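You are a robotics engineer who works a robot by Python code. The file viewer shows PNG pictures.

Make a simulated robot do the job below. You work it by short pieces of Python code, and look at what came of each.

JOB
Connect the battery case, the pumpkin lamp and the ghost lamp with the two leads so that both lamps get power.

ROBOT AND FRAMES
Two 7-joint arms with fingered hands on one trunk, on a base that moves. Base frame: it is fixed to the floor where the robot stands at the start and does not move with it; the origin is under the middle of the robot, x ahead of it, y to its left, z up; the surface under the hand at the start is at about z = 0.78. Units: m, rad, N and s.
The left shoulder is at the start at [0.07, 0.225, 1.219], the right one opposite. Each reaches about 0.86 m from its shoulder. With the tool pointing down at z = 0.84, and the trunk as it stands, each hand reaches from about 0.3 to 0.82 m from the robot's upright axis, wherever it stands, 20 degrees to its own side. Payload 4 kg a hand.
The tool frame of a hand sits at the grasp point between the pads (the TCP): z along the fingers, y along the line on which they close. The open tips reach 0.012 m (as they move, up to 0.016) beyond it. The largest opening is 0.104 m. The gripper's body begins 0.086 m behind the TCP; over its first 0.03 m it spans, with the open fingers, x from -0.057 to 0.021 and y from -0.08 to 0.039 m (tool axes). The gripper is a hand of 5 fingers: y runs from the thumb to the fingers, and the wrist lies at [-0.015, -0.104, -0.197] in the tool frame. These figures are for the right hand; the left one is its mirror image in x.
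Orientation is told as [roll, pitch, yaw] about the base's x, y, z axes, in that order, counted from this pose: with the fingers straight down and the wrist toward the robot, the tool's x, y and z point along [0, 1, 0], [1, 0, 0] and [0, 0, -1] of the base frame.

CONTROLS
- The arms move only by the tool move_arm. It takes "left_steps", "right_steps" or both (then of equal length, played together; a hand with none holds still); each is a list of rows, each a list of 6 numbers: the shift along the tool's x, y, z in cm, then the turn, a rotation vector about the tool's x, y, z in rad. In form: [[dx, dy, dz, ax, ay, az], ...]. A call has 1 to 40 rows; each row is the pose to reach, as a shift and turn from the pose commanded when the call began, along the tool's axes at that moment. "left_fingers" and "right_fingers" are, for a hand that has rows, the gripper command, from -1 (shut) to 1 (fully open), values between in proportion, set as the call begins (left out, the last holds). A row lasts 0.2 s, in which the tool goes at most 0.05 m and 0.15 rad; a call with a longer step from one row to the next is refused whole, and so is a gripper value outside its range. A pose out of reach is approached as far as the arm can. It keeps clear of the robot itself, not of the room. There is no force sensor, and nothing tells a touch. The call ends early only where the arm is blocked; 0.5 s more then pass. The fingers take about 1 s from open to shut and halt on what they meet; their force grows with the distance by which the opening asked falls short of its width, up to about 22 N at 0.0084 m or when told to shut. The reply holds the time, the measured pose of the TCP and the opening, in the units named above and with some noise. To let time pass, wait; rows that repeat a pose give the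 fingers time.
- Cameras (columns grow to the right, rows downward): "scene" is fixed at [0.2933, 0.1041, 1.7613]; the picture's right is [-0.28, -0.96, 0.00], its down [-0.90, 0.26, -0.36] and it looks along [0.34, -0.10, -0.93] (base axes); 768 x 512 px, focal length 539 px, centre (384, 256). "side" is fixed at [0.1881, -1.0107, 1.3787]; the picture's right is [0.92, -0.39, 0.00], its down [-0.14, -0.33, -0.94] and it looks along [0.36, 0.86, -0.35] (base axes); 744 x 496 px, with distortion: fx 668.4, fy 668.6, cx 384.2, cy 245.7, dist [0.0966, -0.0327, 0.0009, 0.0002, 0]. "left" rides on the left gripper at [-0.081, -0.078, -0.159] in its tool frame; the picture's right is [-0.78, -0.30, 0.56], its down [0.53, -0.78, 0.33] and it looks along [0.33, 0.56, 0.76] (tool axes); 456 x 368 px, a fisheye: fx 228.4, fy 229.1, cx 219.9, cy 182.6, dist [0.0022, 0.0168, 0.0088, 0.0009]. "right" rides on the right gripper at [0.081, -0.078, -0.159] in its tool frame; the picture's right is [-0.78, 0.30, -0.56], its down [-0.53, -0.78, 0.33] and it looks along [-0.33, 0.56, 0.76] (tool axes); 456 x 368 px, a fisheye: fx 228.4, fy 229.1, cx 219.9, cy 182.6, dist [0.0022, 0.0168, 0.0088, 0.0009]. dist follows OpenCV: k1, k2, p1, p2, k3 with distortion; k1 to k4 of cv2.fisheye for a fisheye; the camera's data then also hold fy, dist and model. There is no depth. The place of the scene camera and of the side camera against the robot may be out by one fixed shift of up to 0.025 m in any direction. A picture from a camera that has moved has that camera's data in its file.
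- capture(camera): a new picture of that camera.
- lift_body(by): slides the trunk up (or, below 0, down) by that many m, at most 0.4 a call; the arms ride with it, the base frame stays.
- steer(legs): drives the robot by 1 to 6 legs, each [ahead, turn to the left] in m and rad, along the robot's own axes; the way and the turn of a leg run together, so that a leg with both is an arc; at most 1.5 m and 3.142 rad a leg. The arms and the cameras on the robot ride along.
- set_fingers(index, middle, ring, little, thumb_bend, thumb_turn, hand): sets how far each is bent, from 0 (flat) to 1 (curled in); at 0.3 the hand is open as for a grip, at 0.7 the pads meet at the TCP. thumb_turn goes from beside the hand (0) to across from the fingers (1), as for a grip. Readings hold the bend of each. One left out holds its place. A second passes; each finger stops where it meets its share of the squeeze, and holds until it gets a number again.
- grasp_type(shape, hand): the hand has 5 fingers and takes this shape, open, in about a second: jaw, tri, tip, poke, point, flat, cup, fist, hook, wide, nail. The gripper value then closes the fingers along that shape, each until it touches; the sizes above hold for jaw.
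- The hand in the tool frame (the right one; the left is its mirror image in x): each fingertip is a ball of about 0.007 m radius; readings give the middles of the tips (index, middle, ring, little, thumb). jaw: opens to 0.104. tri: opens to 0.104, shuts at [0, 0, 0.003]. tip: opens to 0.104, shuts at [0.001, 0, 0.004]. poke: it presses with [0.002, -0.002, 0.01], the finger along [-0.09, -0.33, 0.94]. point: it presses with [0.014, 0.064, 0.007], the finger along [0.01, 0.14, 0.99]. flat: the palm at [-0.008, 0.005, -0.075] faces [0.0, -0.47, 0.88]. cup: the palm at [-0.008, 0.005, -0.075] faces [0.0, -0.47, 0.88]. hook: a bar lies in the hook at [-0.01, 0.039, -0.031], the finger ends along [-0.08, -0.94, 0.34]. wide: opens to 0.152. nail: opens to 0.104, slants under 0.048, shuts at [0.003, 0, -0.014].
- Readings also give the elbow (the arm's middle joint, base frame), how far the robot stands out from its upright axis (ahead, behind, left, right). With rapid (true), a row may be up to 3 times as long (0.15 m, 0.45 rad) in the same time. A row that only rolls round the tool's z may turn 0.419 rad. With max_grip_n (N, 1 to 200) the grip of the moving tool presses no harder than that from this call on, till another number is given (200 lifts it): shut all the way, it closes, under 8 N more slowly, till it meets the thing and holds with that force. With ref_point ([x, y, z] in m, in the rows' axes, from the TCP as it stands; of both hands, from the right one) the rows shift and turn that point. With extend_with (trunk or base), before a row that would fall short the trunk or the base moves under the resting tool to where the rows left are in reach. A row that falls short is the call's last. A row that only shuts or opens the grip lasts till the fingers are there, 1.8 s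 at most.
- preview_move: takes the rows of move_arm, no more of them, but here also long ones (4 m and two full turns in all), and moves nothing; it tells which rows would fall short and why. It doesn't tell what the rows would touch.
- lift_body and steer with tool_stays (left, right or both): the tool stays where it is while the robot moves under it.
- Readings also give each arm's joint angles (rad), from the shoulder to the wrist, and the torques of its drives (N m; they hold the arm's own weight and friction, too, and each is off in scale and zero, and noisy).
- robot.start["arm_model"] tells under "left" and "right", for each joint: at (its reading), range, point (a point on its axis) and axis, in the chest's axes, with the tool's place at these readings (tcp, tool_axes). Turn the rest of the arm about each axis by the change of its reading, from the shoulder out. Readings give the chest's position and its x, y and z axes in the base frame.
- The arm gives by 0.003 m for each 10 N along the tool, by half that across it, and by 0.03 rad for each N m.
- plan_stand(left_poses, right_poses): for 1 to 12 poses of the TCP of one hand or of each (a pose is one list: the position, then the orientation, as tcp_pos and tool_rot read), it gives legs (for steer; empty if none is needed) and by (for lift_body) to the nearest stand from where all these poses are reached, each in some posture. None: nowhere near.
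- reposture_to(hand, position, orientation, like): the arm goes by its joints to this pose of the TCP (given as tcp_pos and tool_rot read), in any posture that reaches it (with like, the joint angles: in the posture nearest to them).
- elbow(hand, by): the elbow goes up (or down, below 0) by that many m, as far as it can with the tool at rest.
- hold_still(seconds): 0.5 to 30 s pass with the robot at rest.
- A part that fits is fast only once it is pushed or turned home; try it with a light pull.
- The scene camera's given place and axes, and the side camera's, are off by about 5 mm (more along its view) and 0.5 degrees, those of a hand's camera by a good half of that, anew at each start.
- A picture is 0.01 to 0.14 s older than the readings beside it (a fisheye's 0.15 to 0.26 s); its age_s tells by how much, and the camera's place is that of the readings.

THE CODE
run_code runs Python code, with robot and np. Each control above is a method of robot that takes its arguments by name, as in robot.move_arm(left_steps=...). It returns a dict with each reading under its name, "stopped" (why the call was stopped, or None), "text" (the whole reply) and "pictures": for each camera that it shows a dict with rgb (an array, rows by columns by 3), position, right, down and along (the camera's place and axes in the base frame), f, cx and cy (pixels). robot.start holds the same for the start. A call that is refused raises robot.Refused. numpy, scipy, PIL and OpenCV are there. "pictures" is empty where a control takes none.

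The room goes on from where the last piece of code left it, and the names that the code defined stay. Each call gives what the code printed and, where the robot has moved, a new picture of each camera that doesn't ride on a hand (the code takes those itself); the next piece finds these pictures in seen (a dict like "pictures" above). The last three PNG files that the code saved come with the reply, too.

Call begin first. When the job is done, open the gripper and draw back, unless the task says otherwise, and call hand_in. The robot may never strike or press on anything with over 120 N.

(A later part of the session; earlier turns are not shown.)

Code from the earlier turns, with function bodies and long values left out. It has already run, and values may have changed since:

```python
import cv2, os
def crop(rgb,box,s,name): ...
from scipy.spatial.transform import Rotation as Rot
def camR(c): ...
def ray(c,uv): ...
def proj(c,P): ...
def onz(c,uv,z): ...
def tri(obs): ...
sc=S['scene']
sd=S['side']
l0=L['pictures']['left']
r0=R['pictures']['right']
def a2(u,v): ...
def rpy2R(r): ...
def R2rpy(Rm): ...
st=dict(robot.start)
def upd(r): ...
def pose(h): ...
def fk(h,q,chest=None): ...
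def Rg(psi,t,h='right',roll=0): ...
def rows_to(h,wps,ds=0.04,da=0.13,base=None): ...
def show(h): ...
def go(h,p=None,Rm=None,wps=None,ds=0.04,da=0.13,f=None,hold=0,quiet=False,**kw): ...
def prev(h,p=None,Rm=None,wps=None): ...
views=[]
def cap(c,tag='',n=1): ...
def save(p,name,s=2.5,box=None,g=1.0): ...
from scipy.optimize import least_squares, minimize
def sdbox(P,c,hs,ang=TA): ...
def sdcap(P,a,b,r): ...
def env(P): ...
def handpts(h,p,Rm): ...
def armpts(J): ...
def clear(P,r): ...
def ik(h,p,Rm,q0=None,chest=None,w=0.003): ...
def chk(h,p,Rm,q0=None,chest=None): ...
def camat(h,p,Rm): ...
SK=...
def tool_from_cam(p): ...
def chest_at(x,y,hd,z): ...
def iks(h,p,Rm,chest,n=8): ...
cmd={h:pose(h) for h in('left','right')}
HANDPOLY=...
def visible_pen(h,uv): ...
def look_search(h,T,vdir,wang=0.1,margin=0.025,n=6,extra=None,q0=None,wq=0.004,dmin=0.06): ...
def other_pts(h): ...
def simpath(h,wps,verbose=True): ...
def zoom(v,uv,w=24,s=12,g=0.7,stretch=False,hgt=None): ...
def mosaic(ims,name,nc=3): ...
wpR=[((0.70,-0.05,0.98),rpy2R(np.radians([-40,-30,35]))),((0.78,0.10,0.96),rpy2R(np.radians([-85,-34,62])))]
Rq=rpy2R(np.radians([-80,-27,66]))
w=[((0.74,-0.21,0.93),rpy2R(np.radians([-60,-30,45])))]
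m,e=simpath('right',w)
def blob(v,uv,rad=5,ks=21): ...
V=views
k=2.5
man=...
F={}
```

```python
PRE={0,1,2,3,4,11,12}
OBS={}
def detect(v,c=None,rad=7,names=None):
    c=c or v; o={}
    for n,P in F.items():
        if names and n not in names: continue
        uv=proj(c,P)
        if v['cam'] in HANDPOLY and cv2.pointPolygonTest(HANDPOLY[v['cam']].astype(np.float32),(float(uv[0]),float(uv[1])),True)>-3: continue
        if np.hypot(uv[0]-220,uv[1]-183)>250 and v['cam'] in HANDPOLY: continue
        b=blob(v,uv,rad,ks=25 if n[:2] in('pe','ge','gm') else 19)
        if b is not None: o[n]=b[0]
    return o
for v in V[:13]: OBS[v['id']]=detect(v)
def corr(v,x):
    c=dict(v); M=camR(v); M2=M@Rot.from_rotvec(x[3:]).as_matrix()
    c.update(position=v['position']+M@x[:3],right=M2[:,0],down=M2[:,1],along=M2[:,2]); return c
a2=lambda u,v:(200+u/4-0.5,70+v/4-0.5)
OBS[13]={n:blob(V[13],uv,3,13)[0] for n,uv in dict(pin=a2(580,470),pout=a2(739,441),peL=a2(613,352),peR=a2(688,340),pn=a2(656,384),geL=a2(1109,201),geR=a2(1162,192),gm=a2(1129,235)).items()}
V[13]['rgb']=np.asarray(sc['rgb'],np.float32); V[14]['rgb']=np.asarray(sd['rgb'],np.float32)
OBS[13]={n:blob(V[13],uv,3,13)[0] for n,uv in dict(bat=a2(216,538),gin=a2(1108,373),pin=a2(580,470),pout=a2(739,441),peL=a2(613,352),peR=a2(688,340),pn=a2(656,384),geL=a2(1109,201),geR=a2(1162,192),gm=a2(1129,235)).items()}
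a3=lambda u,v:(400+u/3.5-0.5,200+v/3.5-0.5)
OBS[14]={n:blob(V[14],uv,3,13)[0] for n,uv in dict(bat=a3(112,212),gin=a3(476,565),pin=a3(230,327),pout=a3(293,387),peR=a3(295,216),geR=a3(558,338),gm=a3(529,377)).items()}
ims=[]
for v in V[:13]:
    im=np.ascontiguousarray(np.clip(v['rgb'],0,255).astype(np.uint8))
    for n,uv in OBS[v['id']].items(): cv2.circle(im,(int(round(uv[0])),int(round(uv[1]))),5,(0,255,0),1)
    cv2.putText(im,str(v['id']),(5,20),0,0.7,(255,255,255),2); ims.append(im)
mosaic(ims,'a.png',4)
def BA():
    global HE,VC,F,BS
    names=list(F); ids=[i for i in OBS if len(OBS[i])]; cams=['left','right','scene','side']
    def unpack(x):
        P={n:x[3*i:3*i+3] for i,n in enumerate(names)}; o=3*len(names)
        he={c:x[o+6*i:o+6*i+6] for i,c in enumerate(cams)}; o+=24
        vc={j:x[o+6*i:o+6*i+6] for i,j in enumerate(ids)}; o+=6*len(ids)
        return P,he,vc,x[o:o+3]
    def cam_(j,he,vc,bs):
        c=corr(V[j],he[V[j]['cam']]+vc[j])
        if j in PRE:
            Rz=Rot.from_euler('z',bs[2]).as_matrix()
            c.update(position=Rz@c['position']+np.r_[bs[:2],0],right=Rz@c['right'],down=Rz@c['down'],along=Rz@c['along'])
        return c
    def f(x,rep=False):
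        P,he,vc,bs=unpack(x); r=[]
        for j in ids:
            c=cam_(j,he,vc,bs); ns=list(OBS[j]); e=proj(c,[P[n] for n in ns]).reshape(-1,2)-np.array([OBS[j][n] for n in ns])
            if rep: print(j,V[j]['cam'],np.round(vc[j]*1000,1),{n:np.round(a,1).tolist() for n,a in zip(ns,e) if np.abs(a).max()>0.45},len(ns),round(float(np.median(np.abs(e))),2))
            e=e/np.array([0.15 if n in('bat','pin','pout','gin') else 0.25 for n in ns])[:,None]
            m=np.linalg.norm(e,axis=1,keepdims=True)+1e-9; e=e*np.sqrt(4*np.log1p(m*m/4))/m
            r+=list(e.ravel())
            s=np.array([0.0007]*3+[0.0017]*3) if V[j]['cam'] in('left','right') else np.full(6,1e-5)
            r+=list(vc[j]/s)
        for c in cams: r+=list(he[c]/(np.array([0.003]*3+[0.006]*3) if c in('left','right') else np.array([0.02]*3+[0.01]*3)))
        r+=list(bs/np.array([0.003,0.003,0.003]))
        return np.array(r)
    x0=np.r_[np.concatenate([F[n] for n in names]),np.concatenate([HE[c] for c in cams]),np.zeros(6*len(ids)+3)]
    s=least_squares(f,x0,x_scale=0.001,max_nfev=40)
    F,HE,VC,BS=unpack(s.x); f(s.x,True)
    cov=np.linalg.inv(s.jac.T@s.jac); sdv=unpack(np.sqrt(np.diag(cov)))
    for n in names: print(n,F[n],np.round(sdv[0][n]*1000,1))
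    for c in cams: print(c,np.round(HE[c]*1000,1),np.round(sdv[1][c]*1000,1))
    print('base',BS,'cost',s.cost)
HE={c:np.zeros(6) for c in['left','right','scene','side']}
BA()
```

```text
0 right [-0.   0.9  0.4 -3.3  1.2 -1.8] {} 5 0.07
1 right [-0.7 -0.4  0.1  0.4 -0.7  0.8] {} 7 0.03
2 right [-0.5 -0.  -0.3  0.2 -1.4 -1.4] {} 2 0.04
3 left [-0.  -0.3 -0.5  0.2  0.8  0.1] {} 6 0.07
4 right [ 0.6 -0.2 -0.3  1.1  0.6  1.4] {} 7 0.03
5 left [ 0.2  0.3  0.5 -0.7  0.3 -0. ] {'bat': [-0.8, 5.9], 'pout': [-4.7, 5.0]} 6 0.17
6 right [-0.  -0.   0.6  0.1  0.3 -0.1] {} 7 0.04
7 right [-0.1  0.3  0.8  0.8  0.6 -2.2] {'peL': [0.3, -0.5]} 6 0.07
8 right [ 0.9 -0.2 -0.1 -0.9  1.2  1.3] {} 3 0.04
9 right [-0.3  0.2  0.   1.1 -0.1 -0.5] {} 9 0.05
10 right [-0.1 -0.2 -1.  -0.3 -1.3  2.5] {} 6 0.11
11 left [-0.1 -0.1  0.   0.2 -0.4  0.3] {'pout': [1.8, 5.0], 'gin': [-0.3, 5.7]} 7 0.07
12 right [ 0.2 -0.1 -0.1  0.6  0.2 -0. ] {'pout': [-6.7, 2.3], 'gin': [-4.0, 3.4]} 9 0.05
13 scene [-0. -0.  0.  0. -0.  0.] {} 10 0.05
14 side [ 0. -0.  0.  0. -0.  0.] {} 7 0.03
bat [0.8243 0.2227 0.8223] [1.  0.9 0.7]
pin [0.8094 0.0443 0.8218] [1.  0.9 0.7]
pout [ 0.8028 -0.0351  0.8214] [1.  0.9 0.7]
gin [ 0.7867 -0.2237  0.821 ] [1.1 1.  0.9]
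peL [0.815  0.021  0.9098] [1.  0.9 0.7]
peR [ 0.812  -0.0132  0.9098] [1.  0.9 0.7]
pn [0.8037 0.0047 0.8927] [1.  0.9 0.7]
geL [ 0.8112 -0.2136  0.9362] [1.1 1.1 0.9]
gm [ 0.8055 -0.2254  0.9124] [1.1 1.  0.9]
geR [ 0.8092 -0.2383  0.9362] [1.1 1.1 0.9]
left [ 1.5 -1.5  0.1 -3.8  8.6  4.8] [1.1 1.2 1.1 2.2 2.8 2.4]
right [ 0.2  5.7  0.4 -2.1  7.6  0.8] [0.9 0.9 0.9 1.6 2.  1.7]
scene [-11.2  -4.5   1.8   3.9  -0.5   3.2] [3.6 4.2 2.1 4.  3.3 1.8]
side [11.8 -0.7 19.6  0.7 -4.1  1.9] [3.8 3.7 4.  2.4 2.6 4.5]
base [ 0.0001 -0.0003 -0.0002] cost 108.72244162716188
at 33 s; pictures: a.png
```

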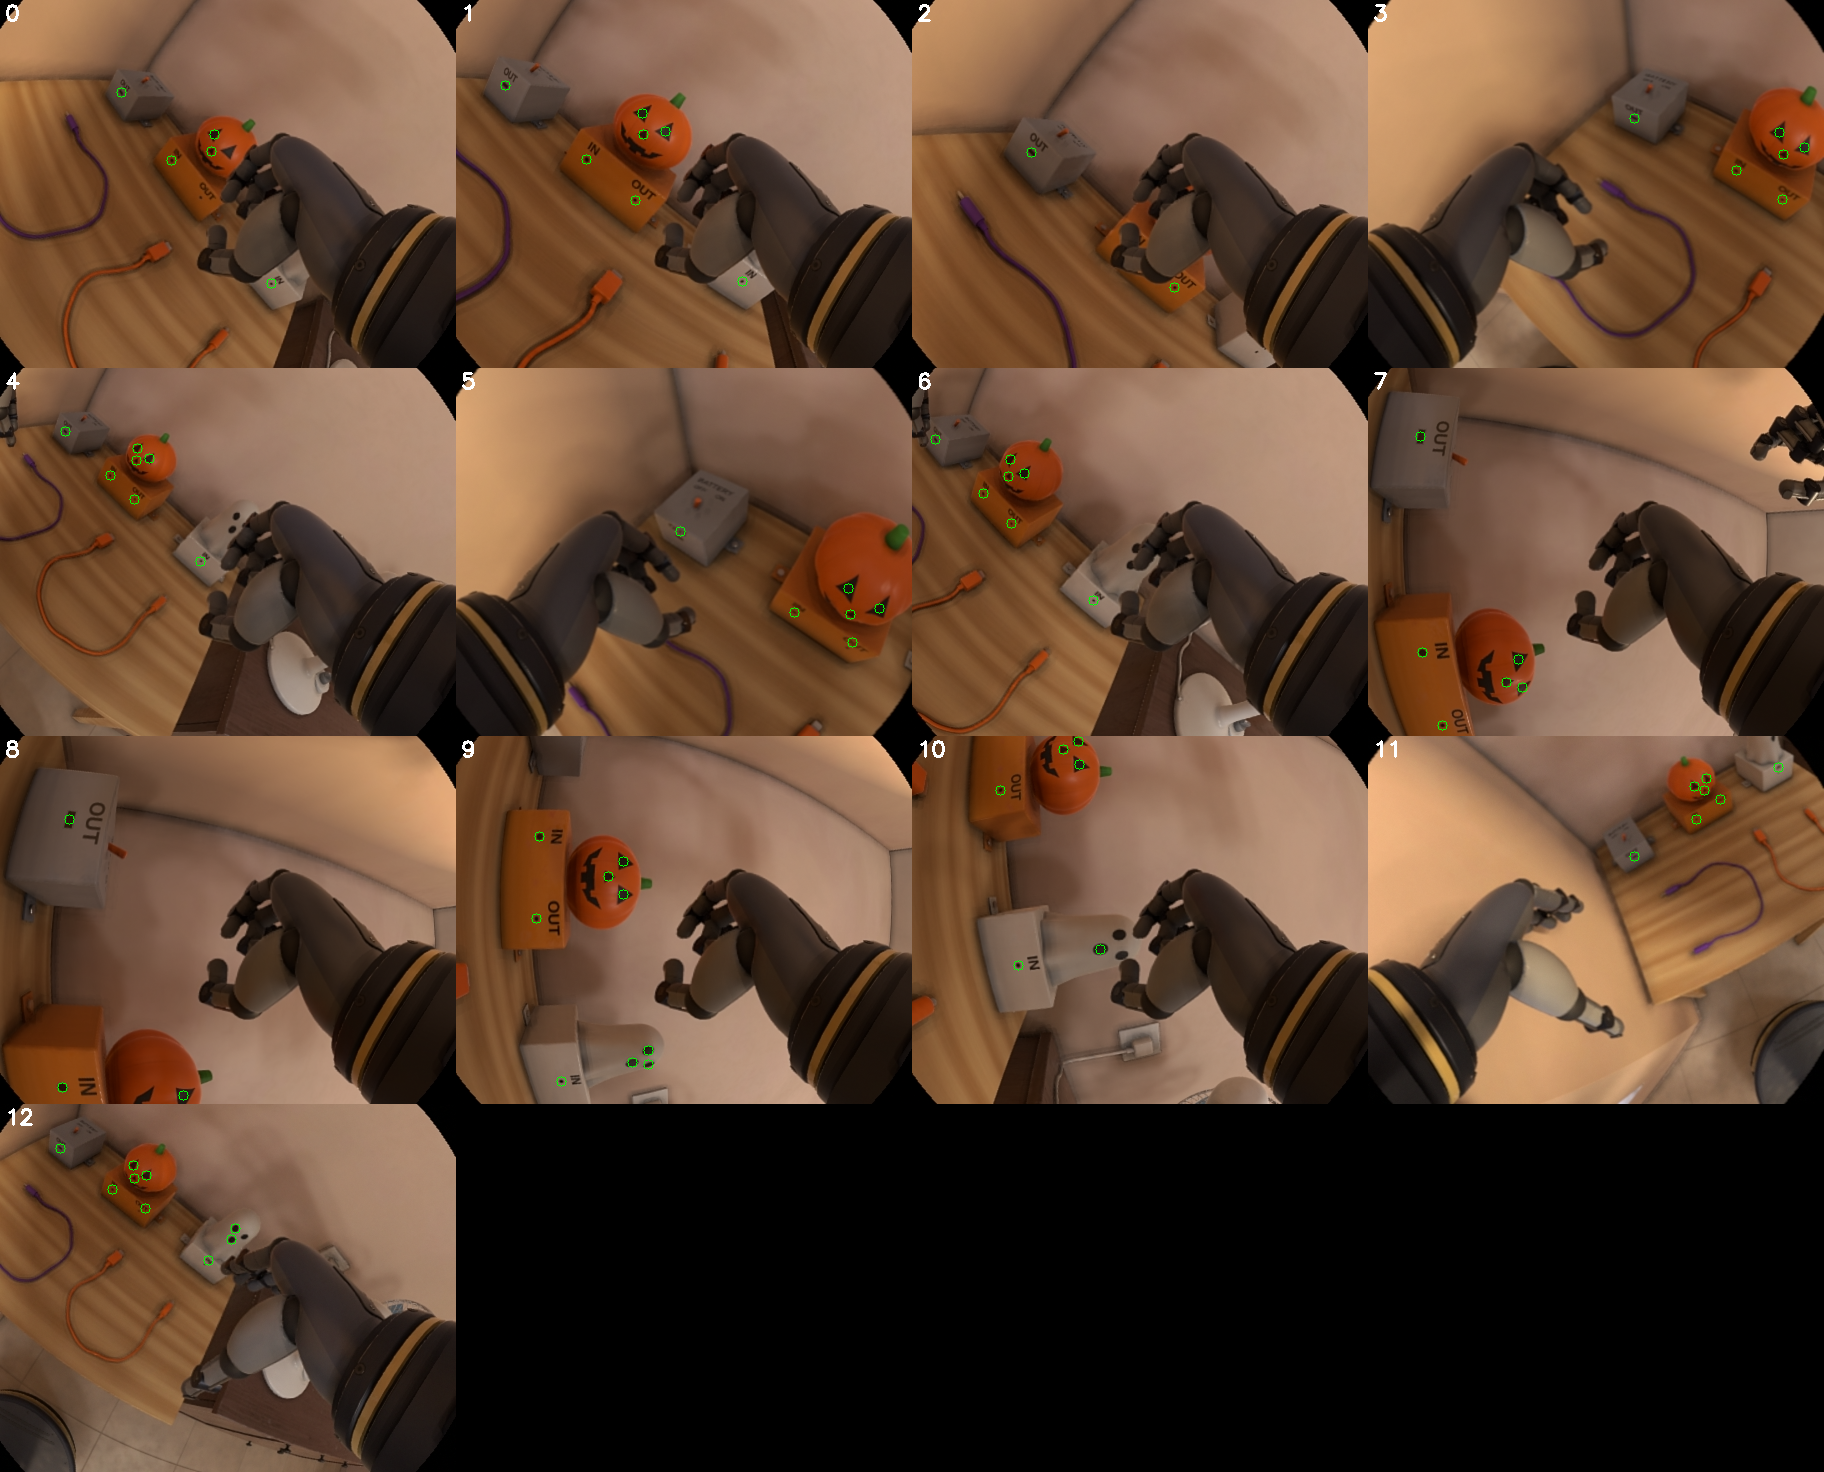

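```python
def CC(v):
    return corr(v,HE[v['cam']]+VC.get(v['id'],np.zeros(6)))
for v in V[:13]: OBS[v['id']]=detect(v,CC(v),rad=2.5)
BA()
TA=np.radians(-4.8); ta=np.array([np.cos(TA),np.sin(TA),0]); tb=np.array([-np.sin(TA),np.cos(TA),0]); UP=np.array([0,0,1.])
for n in SK: SK[n]=F[n].copy(); print(n,SK[n]@ta,SK[n]@tb)
def ortho(v,O,ex,ey,w,h,mm=10,g=0.75,grid=10):
    # plane image centred at O; ex to the right, ey up; w,h in mm; mm px per mm
    xs=(np.arange(int(w*mm))+.5)/mm-w/2; ys=h/2-(np.arange(int(h*mm))+.5)/mm
    X,Y=np.meshgrid(xs,ys); P=np.array(O)+X[...,None]*np.array(ex)/1000+Y[...,None]*np.array(ey)/1000
    uv=proj(CC(v),P.reshape(-1,3)).reshape(X.shape+(2,)).astype(np.float32)
    im=cv2.remap(np.asarray(v['rgb'],np.float32),uv[...,0],uv[...,1],cv2.INTER_CUBIC)
    im=np.ascontiguousarray((255*(np.clip(im,0,255)/255)**g).astype(np.uint8))
    if grid:
        for a in np.arange(-(w//2//grid)*grid,w/2+.1,grid):
            for b in np.arange(-(h//2//grid)*grid,h/2+.1,grid):
                cv2.drawMarker(im,(int((a+w/2)*mm),int((h/2-b)*mm)),(0,255,0) if(a==0 and b==0) else (0,255,255),cv2.MARKER_CROSS,9 if(a==0 and b==0) else 4,1)
    cv2.putText(im,str(v['id']),(3,14),0,0.5,(255,255,255),1)
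    return im
ex=np.array([0,-1.,0]);ey=np.array([1.,0,0])
mosaic([ortho(V[i],(0.695,-0.055,0.786),ex,ey,50,70,6) for i in (0,1,3,4,6,12,13,14)],'a.png',4)
mosaic([ortho(V[i],(0.66,-0.2,0.786),ex,ey,50,70,6) for i in (0,4,6,12,11,13,14)],'b.png',4)
mosaic([ortho(V[i],(0.71,0.195,0.786),ex,ey,70,40,6) for i in (0,2,3,4,11,12,13,14)]+[ortho(V[i],(0.56,0.205,0.786),ex,ey,70,40,6) for i in (5,11,13,14)],'c.png',3)
```

```text
0 right [ 0.   0.9  0.4 -3.3  1.1 -1.8] {} 6 0.04
1 right [-0.7 -0.4  0.1  0.4 -0.7  0.9] {} 7 0.02
2 right [-0.5 -0.  -0.3  0.2 -1.4 -1.4] {} 2 0.04
3 left [-0.  -0.2 -0.5  0.3  0.6  0.3] {} 6 0.06
4 right [ 0.6 -0.2 -0.2  1.1  0.5  1.4] {} 7 0.04
5 left [ 0.2  0.3  0.4 -0.7  0.5  0.1] {} 5 0.08
6 right [-0.  -0.   0.6  0.1  0.2 -0.1] {} 7 0.04
7 right [-0.1  0.3  0.8  0.7  0.6 -2.2] {'peL': [0.3, -0.6]} 6 0.07
8 right [ 0.9 -0.2 -0.1 -0.9  1.2  1.4] {} 3 0.04
9 right [-0.4  0.1  0.   1.1 -0.  -0.5] {} 9 0.06
10 right [-0.1 -0.2 -1.1 -0.1 -1.2  2.4] {} 5 0.07
11 left [-0.1 -0.1  0.1  0.2 -0.4  0.1] {} 5 0.05
12 right [ 0.3 -0.  -0.2  0.5  0.3 -0. ] {} 9 0.05
13 scene [-0. -0.  0.  0. -0.  0.] {} 10 0.05
14 side [ 0. -0.  0.  0. -0.  0.] {} 7 0.02
bat [0.8242 0.2226 0.8224] [1.  0.9 0.7]
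pin [0.8093 0.0442 0.8218] [1.  0.9 0.7]
pout [ 0.8027 -0.0352  0.8215] [1.  0.9 0.7]
gin [ 0.7866 -0.2237  0.821 ] [1.1 1.  0.9]
peL [0.8149 0.0209 0.9098] [1.  0.9 0.7]
peR [ 0.8119 -0.0133  0.9098] [1.  0.9 0.7]
pn [0.8036 0.0046 0.8927] [1.  0.9 0.7]
geL [ 0.8112 -0.2137  0.9362] [1.1 1.1 0.9]
gm [ 0.8055 -0.2255  0.9124] [1.1 1.  0.9]
geR [ 0.8091 -0.2384  0.9362] [1.1 1.1 0.9]
left [ 1.3 -1.5  0.1 -3.8  9.2  4.8] [1.  1.2 1.1 2.1 2.6 2.2]
right [ 0.2  5.8  0.3 -2.   7.7  0.9] [0.9 0.9 0.9 1.6 2.  1.7]
scene [-10.9  -4.9   1.8   3.5  -0.8   3.1] [3.5 4.1 2.1 4.  3.2 1.8]
side [12.  -0.9 19.6  0.5 -4.2  2.3] [3.8 3.6 4.  2.4 2.5 4.4]
base [ 0.0001 -0.0004 -0.0001] cost 36.533964220016195
bat 0.8026800207933541 0.2907988014998147
pin 0.8027509048095426 0.11178625089427165
pout 0.8027952616870989 0.03210362490477486
gin 0.80253754444001 -0.15711784352770283
at 33 s; pictures: a.png, b.png, c.png
```

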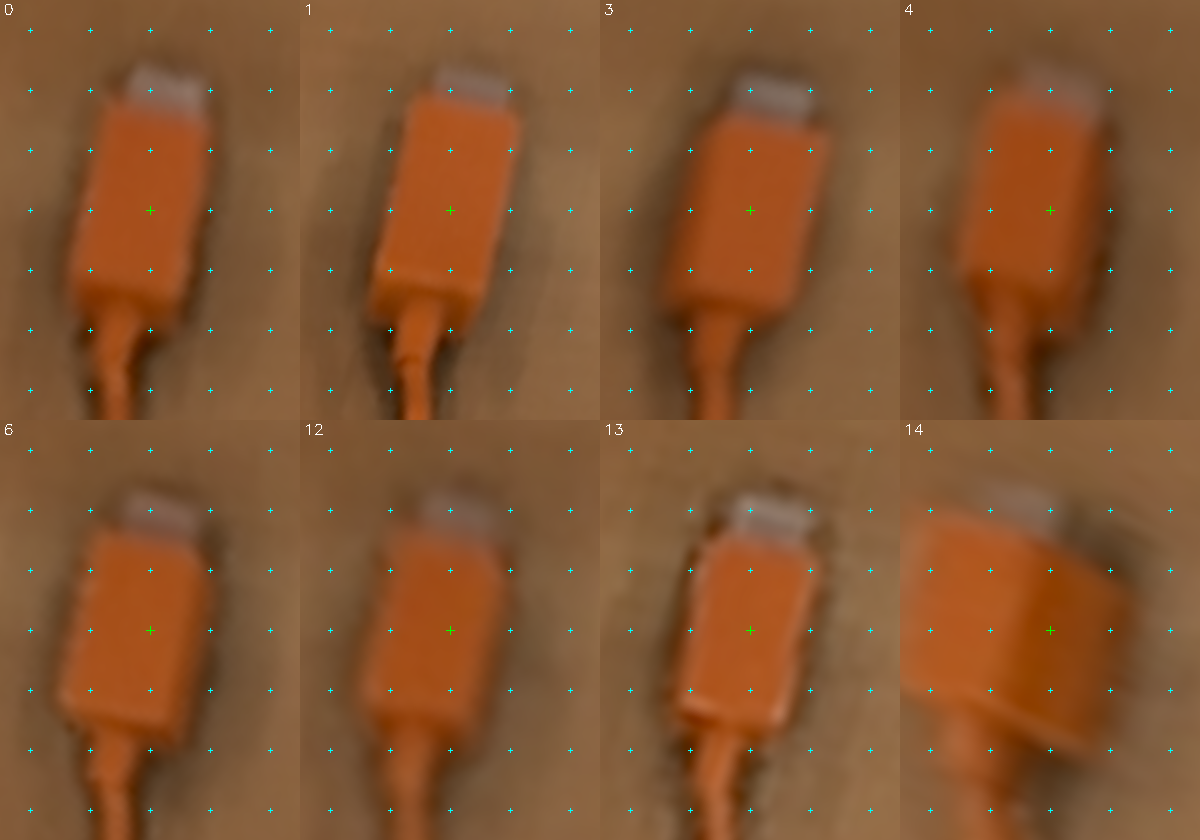

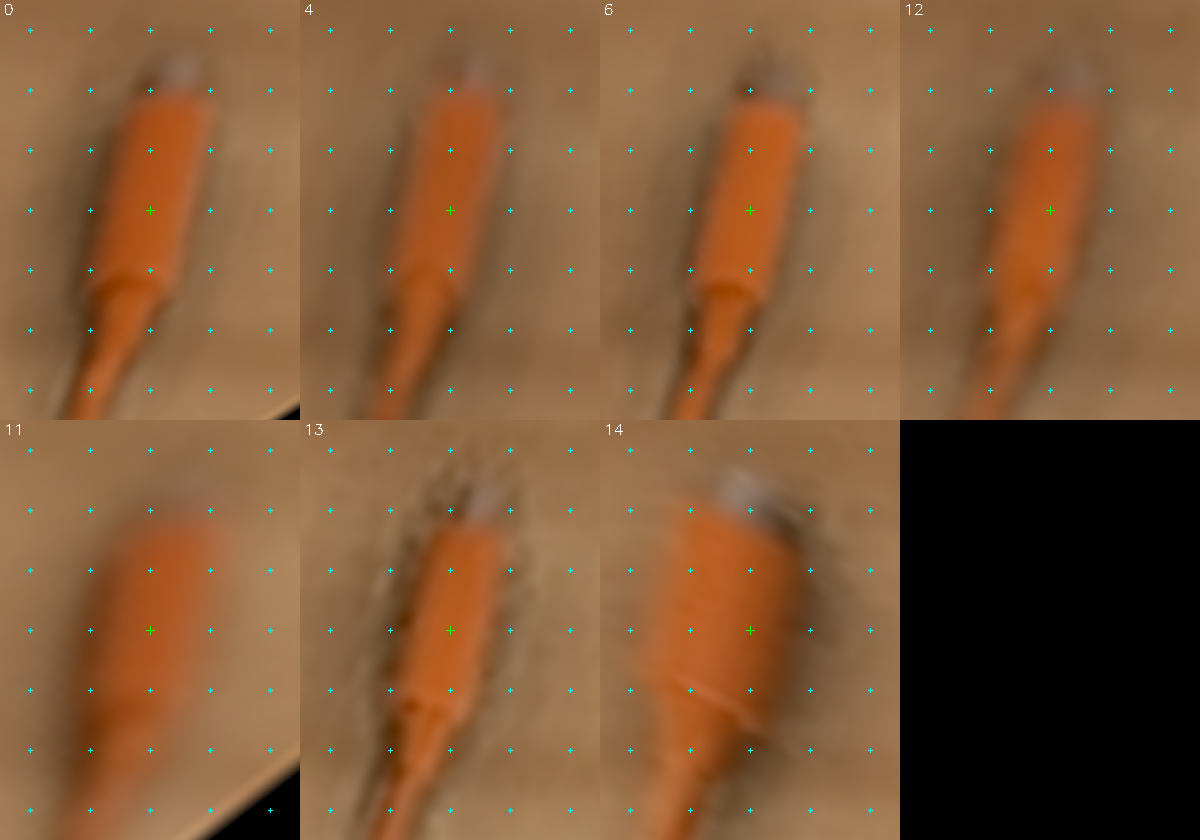

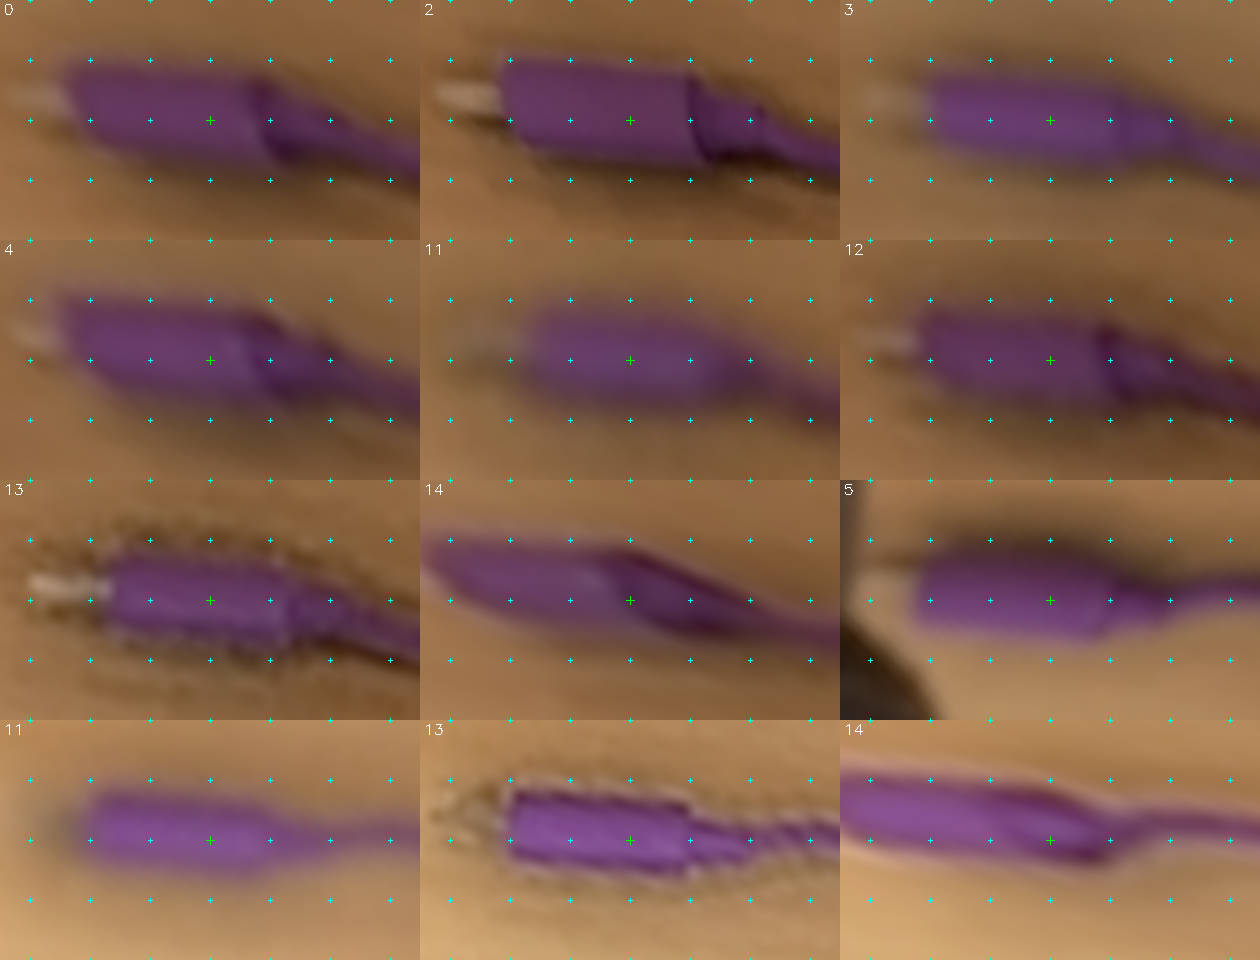

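```python
def ncc(a,b):
    a=a.astype(np.float32).mean(2);b=b.astype(np.float32).mean(2)
    a=cv2.GaussianBlur(a,(0,0),3)-cv2.GaussianBlur(a,(0,0),20);b=cv2.GaussianBlur(b,(0,0),3)-cv2.GaussianBlur(b,(0,0),20)
    return float((a*b).sum()/np.sqrt((a*a).sum()*(b*b).sum()))
for (i,j,O) in [(1,13,(0.75,0.04)),(3,13,(0.63,0.05+0.06)),(4,13,(0.62,-0.12)),(6,4,(0.7,-0.13)),(2,13,(0.76,0.15))]:
    zs=np.arange(0.77,0.79,0.001); s=[ncc(ortho(V[i],O+(z,),ex,ey,60,60,2,grid=0)[20:],ortho(V[j],O+(z,),ex,ey,60,60,2,grid=0)[20:]) for z in zs]
    print(i,j,zs[np.argmax(s)],round(max(s),2))
mosaic([ortho(V[8],SK['bat'],-tb,UP,100,100,5),ortho(V[9],(SK['pin']+SK['pout'])/2,-tb,UP,140,100,5),ortho(V[10],SK['gin'],-tb,UP,110,100,5),ortho(V[8],SK['bat'],-tb,UP,24,16,28,g=0.5,grid=2)],'a.png',2)
PU=np.array([0.6945,-0.0545,0.7865])
simpath('left',[((0.68,0.1,0.95),Rg(-30,35,'left')),(PU+[0,0,0.06],Rg(-13,35,'left')),(PU+[0,0,0.005],None)])
qL=chk('left',PU,Rg(-13,35,'left'),q0=[0.4,-0.13,-0.79,1.43,-0.59,-1.83,2.17])
P1,r1=handpts('left',PU,Rg(-13,35,'left'));P2,r2=armpts(fk('left',qL)[2])
res=look_search('right',PU,(-0.1,-1,0.4),wang=0.1,n=6,extra=(np.r_[P1,P2],np.r_[r1,r2]),margin=0.04,wq=0.01)
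```

```text
1 13 0.781 0.97
3 13 0.781 0.97
4 13 0.78 0.99
6 4 0.781 0.99
2 13 0.782 0.98
left 15 rows ik 0.0 hand (0.0019, 'table', 12, 'row', 14) arm (0.0517, 'left', 4, 'row', 0) other (-0.035, 'row', 13) q [ 0.46 -0.35 -0.77  1.04 -0.77 -1.56  2.37] elb [0.34 0.1  0.95]
left ik err 0.0001 q [ 0.51 -0.31 -0.86  1.02 -0.66 -1.59  2.43] elb [0.3503 0.1105 0.9553] hand (-0.0031, 'table', 12) arm (0.1045, 'table', 10)
0.0148 q [ 0.65  0.93 -1.33  1.71 -1.21 -0.72  1.45] p [ 0.737 -0.235  0.892] [-63. -34.  60.] cam [ 0.55  -0.203  0.85 ] d 0.216 ang 37 cl 0.037 [62. 22.] elb [ 0.32 -0.48  1.05]
0.0792 q [ 0.47  0.08 -1.69  1.3  -1.6  -1.45  2.02] p [0.567 0.123 0.859] [ -3. -78.  17.] cam [0.38  0.157 0.815] d 0.38 ang 114 cl 0.032 [277. 325.] elb [ 0.34 -0.23  0.92]
0.0161 q [ 1.38  0.17 -1.85  1.26  0.44 -1.58  0.27] p [ 0.781 -0.148  0.932] [-71.  22.  22.] cam [ 0.639 -0.015  0.939] d 0.167 ang 81 cl 0.039 [45. 26.] elb [ 0.51 -0.26  1.15]
0.0448 q [ 0.68  1.01 -1.04  2.16 -1.29 -0.03  1.64] p [ 0.624 -0.057  1.046] [-57. -39.  99.] cam [ 0.46  -0.157  1.011] d 0.341 ang 54 cl 0.036 [ 20. 311.] elb [ 0.32 -0.49  1.08]
0.031 q [ 0.89  1.12 -1.34  2.12 -1.25 -0.27  0.74] p [ 0.673 -0.128  1.053] [-94.   3. 100.] cam [ 0.536 -0.236  0.966] d 0.3 ang 34 cl 0.038 [40. 30.] elb [ 0.32 -0.51  1.12]
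0.0165 q [ 0.61  0.94 -1.3   1.76 -0.95 -0.72  1.27] p [ 0.721 -0.247  0.86 ] [-53. -30.  50.] cam [ 0.533 -0.199  0.848] d 0.225 ang 40 cl 0.038 [95. 20.] elb [ 0.31 -0.48  1.05]
at 33 s; pictures: a.png
```

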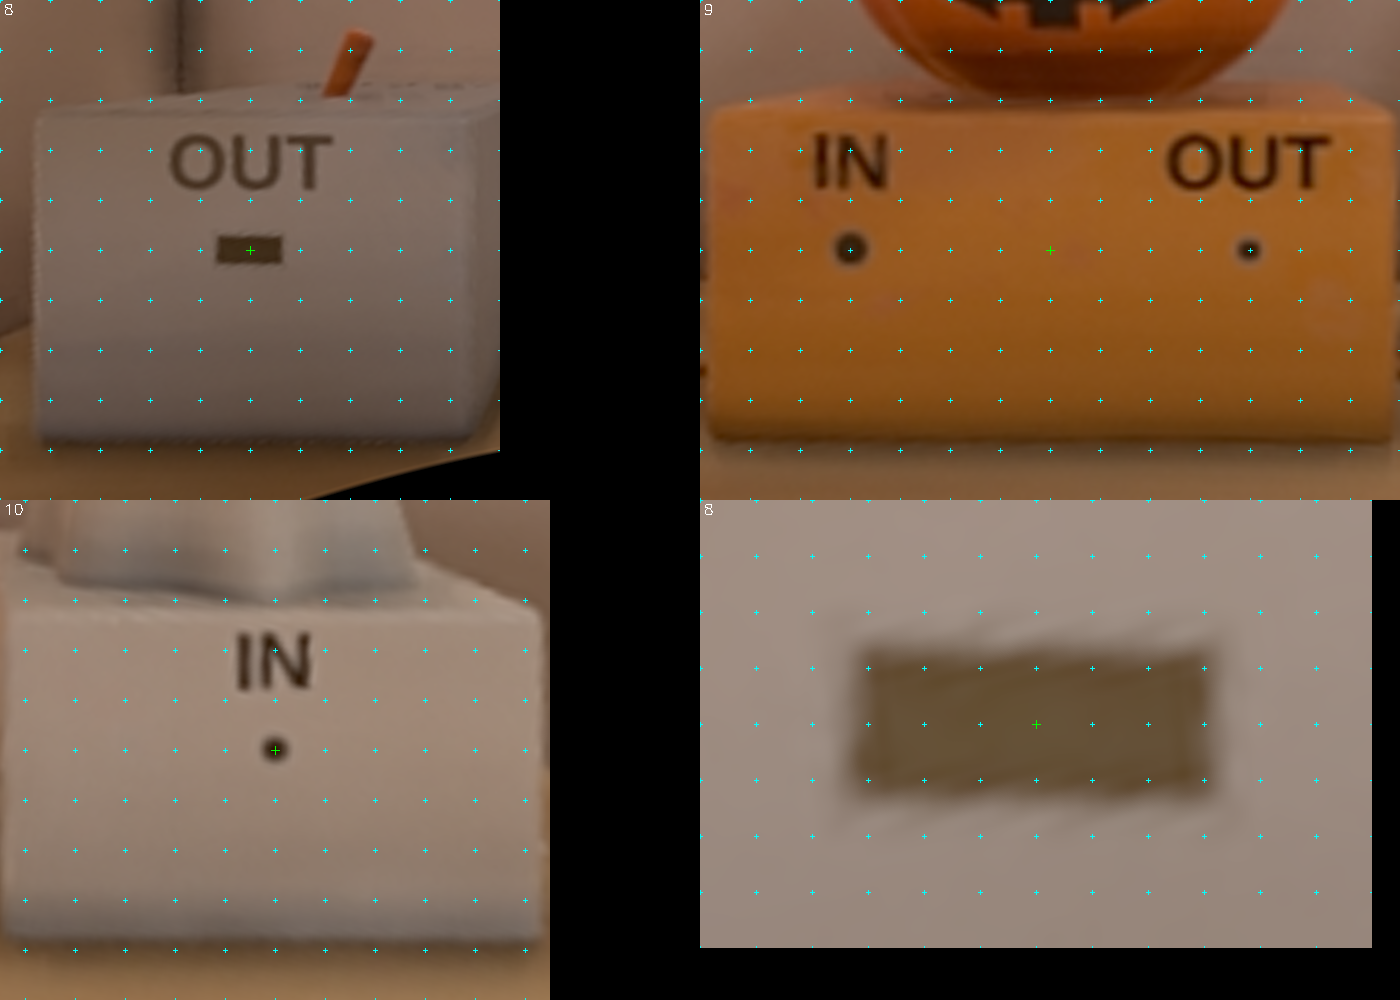

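```python
ZT=0.7812
w=[((0.705,-0.265,0.885),rpy2R(np.radians([-58,-28,64])))]
m,e=simpath('right',w); c=camat('right',np.array(w[0][0]),w[0][1]); print(c['position'],proj(c,PU))
if m>0.03: go('right',wps=w); chk('right',*pose('right'))
RU=Rg(-13,35,'left')
wl=[((0.68,0.1,0.96),Rg(-30,35,'left')),(PU+[0,0,0.05],RU)]
m,e=simpath('left',wl); prev('left',wps=wl+[(PU,RU)])
```

```text
right 3 rows ik 0.0001 hand (0.0443, 'ghost', 11, 'row', 0) arm (0.0707, 'cab', 10, 'row', 2) other (0.369, 'row', 0) q [ 0.68  1.1  -1.37  1.8  -1.24 -0.56  1.53] elb [ 0.3  -0.51  1.09]
[ 0.5118 -0.2555  0.8621] [103.4626  34.401 ]
right pos [ 0.7035 -0.2659  0.8834] err mm [-1.5 -0.9 -1.6] rot err [-0.002 -0.003  0.002] gap 0.0216 elbow [0.2912, -0.5105, 1.0861] q [0.632, 1.096, -1.318, 1.801, -1.257, -0.548, 1.517]
right ik err 0.0 q [ 0.63  1.09 -1.32  1.8  -1.26 -0.55  1.52] elb [ 0.2921 -0.5097  1.0865] hand (0.0482, 'table', 15) arm (0.0686, 'cab', 10)
left 13 rows ik 0.0 hand (0.0457, 'table', 12, 'row', 12) arm (0.0517, 'left', 4, 'row', 0) other (0.083, 'row', 12) q [ 0.47 -0.35 -0.75  1.18 -0.77 -1.65  2.26] elb [0.34 0.1  0.95]
every row is in reach
left fingertips at the last pose, as now bent (base frame): [[0.702, -0.036, 0.785], [0.661, -0.051, 0.82], [0.643, -0.05, 0.818], [0.631, -0.048, 0.817], [0.693, -0.075, 0.785]]
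at 34 s; pictures: scene, side
```

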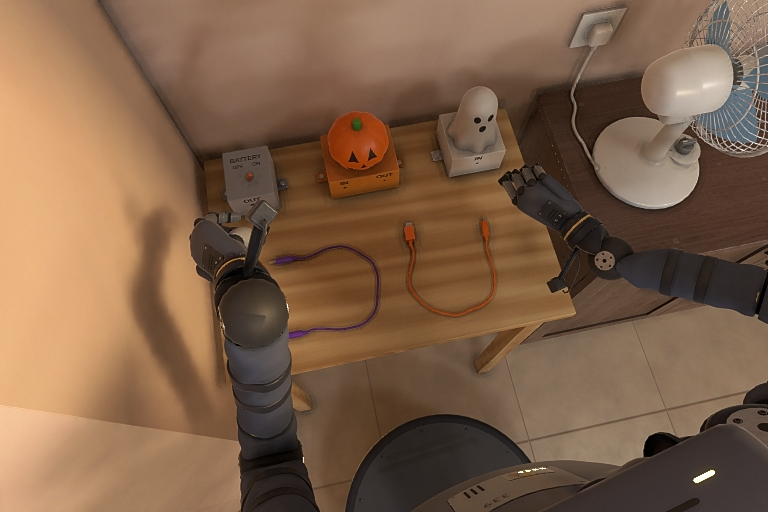

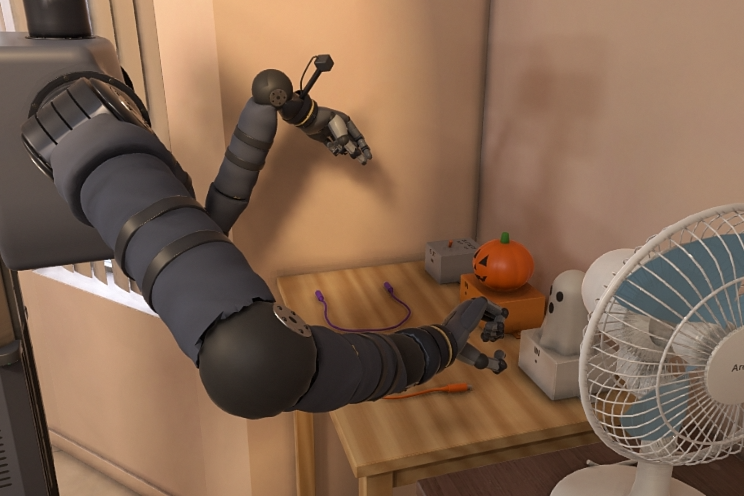

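```python
def locate(v,rad=4,verbose=True):
    OBS[v['id']]={}
    o=detect(v,CC(v),rad=rad); he=HE[v['cam']]
    for it in range(2):
        ns=list(o)
        if not ns: VC[v['id']]=np.zeros(6); break
        def f(x):
            e=(proj(corr(v,he+x),[F[n] for n in ns]).reshape(-1,2)-np.array([o[n] for n in ns]))/0.15
            m=np.linalg.norm(e,axis=1,keepdims=True)+1e-9; e=e*np.sqrt(4*np.log1p(m*m/4))/m
            return np.r_[e.ravel(),x/np.array([0.0008]*3+[0.002]*3)]
        def f0(x): return np.r_[(proj(corr(v,he+x),[F[n] for n in ns]).reshape(-1,2)-np.array([o[n] for n in ns])).ravel()/0.5,x/np.array([0.0008]*3+[0.002]*3)]
        x=least_squares(f0,np.zeros(6),x_scale=0.001,loss='soft_l1').x
        x=least_squares(f,x,x_scale=0.001).x; VC[v['id']]=x
        if it==0: o=detect(v,CC(v),rad=2)
    if o:
        e={n:float(np.linalg.norm(proj(CC(v),F[n])-o[n])) for n in o}
        OBS[v['id']]={n:o[n] for n in o if e[n]<0.8}
        if verbose: print('view',v['id'],v['cam'],'corr',np.round(VC[v['id']]*1000,1),{n:round(a,2) for n,a in e.items()})
    return v
def look(c,n=4,**k): return locate(cap(c,n=n),**k)
def tips(h):
    p,Rm=pose(h); return p+np.array(st[h+'_fingertips'])@Rm.T
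go('left',wps=[wl[0],(PU+[0,0,0.03],RU)],f=-0.4,hold=1); chk('left',*pose('left')); print(tips('left')[[0,4]])
vl=look('left'); vr=look('right'); save(vl,'a.png'); save(vr,'b.png')
mosaic([ortho(vl,(0.6945,-0.0545,0.7925),ex,ey,60,70,8),ortho(vl,(0.6945,-0.0545,0.7865),ex,ey,60,70,8),zoom(vr,proj(CC(vr),PU+[0,0,0.02]),40,7)],'c.png')
```

```text
left pos [ 0.6965 -0.0544  0.8164] err mm [ 2.   0.1 -0.1] rot err [ 0.002 -0.003  0.001] gap 0.0333 elbow [0.3902, 0.137, 0.9709] q [0.654, -0.215, -1.091, 1.124, -0.38, -1.749, 2.515]
left ik err 0.0 q [ 0.66 -0.21 -1.09  1.12 -0.38 -1.74  2.51] elb [0.3907 0.138  0.9705] hand (0.0255, 'table', 12) arm (0.1326, 'table', 10)
[[ 0.7031 -0.0331  0.8134]
 [ 0.6934 -0.0774  0.8137]]
view 15 left corr [ 0.3  0.7 -0.5  2.1 -3.2  1.8] {'bat': 0.48, 'pin': 0.07, 'pout': 0.03, 'gin': 0.06, 'peL': 0.51, 'peR': 0.35, 'pn': 0.1}
view 16 right corr [-0.5  0.4 -0.5 -1.6 -0.8  3.1] {'pout': 0.08, 'gin': 0.12, 'peL': 0.83, 'peR': 0.52, 'pn': 0.1}
at 37 s; pictures: scene, side, a.png, b.png, c.png
```

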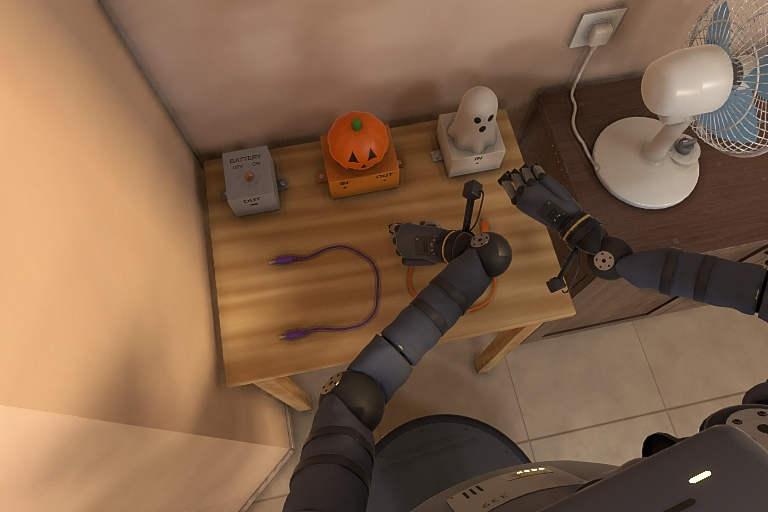

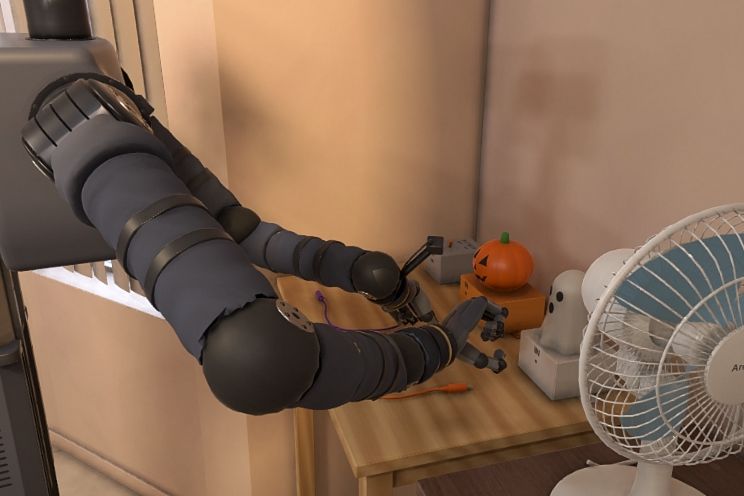

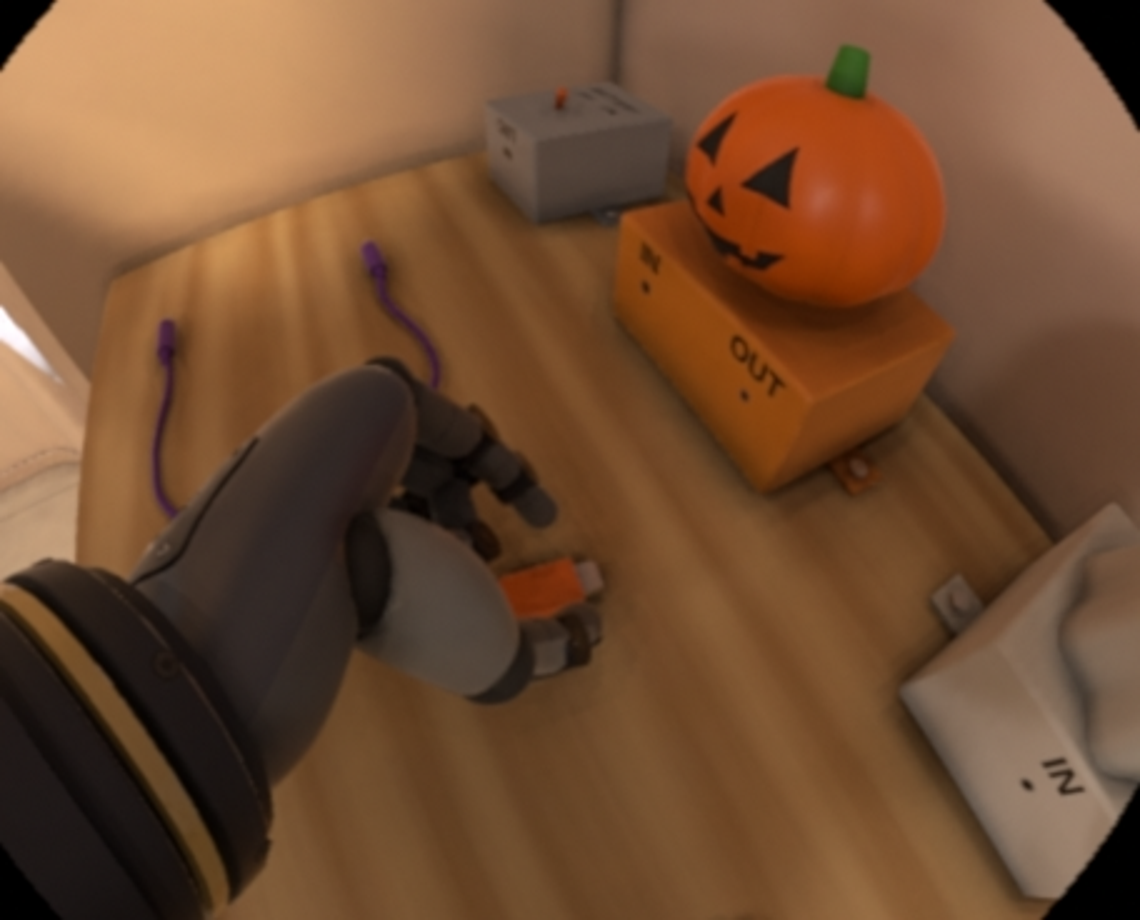

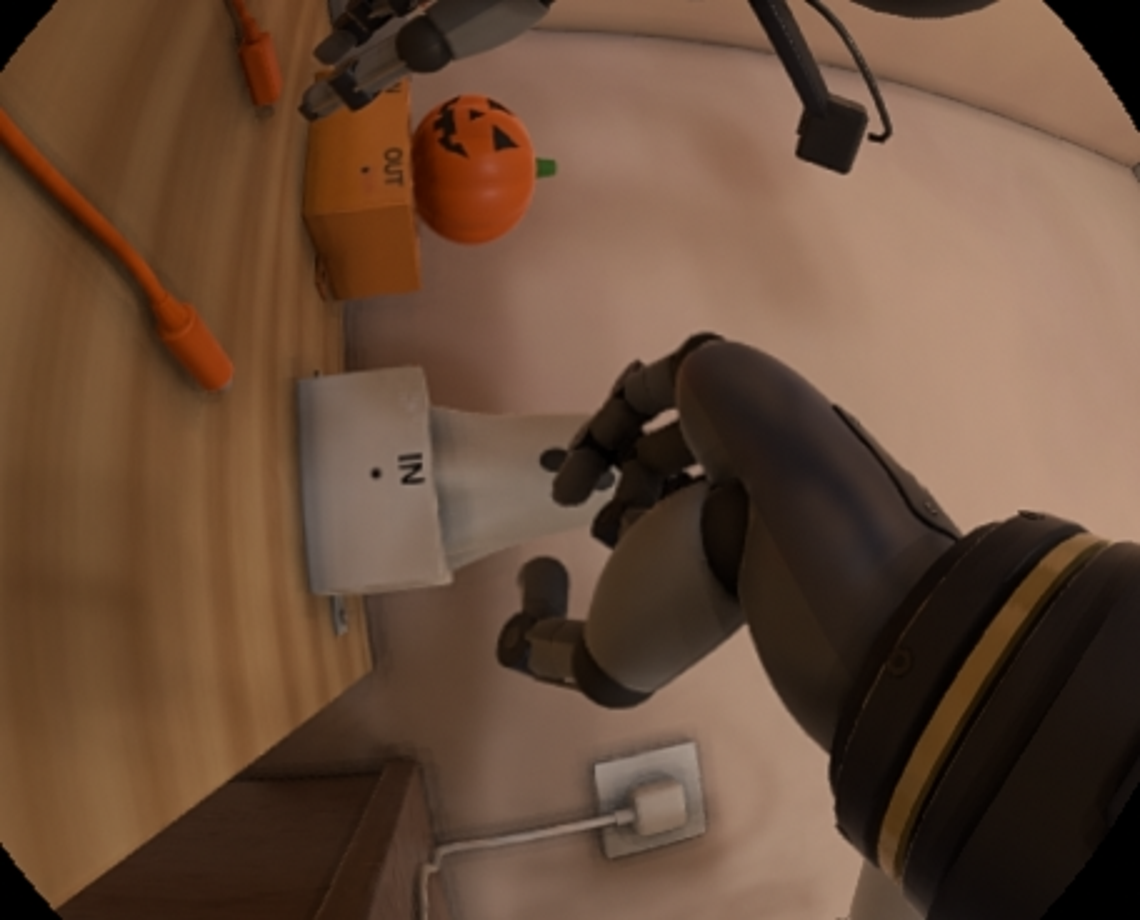

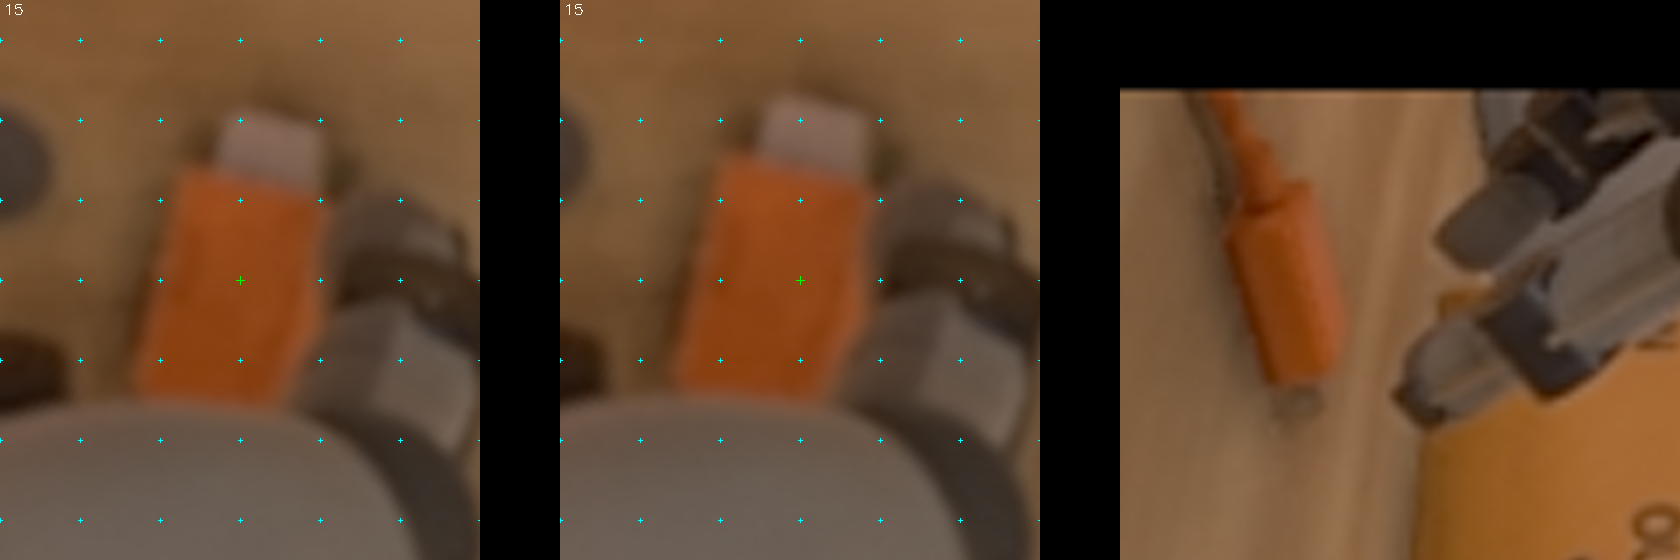

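```python
def tq(h): return np.array(st[h+'_joint torques'])
def jac(h):
    q=np.array(st[h+'_joint angles']); p,Rm,_=fk(h,q); J=np.zeros((6,7))
    for i in range(7):
        d=q.copy(); d[i]+=1e-5; a,b,_=fk(h,d); J[:3,i]=(a-p)/1e-5; J[3:,i]=Rot.from_matrix(b@Rm.T).as_rotvec()/1e-5
    return J
def force(h,t0):
    J=jac(h)[:3]; W=np.array([1,1,1,1.5,4,4,4.]); return -np.linalg.lstsq(J.T*W[:,None],(tq(h)-t0)*W,rcond=None)[0]
def rel(h,d,n=1,**k):
    p=cmd[h][0]+np.array(d); return go(h,p,ds=max(np.linalg.norm(d)/n*1.001,1e-6),**k)
def upright(v,T,w=60,hh=40,s=10,g=0.75,up=UP):
    c=CC(v); d=np.array(T)-c['position']; d/=np.linalg.norm(d); e1=np.cross(d,up); e1/=np.linalg.norm(e1); e2=np.cross(e1,d)
    return ortho(v,T,e1,e2,w,hh,s,g)
RU=Rg(-12.5,35,'left'); aU=np.array([np.cos(np.radians(-12.5)),np.sin(np.radians(-12.5)),0])
PUg=np.array([0.6935,-0.054,0.7915])-aU*0.0025
go('left',PUg+[0,0,0.004],RU,ds=0.008,quiet=True); t0=tq('left'); print(tips('left')[[0,4]])
go('left',PUg,RU,hold=1); print(tips('left')[[0,4]],force('left',t0))
vl=look('left'); vr=look('right')
mosaic([upright(vl,PU,70,70,9),upright(vr,PU+[0,0,0.01],70,70,9)],'a.png')
```

```text
[[ 0.6985 -0.032   0.7937]
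 [ 0.6891 -0.0763  0.7944]]
left pos [ 0.691  -0.053   0.7932] err mm [-0.1  0.5  1.7] rot err [-0.007 -0.002 -0.001] gap 0.0331 elbow [0.398, 0.1444, 0.9782] q [0.693, -0.192, -1.208, 1.063, -0.26, -1.716, 2.634]
[[ 0.6975 -0.0317  0.79  ]
 [ 0.6881 -0.076   0.7907]] [-0.9874 -0.1916  1.7539]
view 17 left corr [ 0.4  0.7 -2.1  3.6 -2.5  2.3] {'bat': 0.25, 'pin': 0.13, 'pout': 0.1, 'gin': 0.08, 'peL': 0.42, 'peR': 0.37, 'pn': 0.11}
view 18 right corr [-0.1 -0.2 -0.4  0.3 -0.4  2.3] {'pin': 0.06, 'pout': 0.04, 'gin': 0.06, 'peL': 0.94, 'peR': 0.39, 'pn': 0.14}
at 38 s; pictures: scene, side, a.png
```

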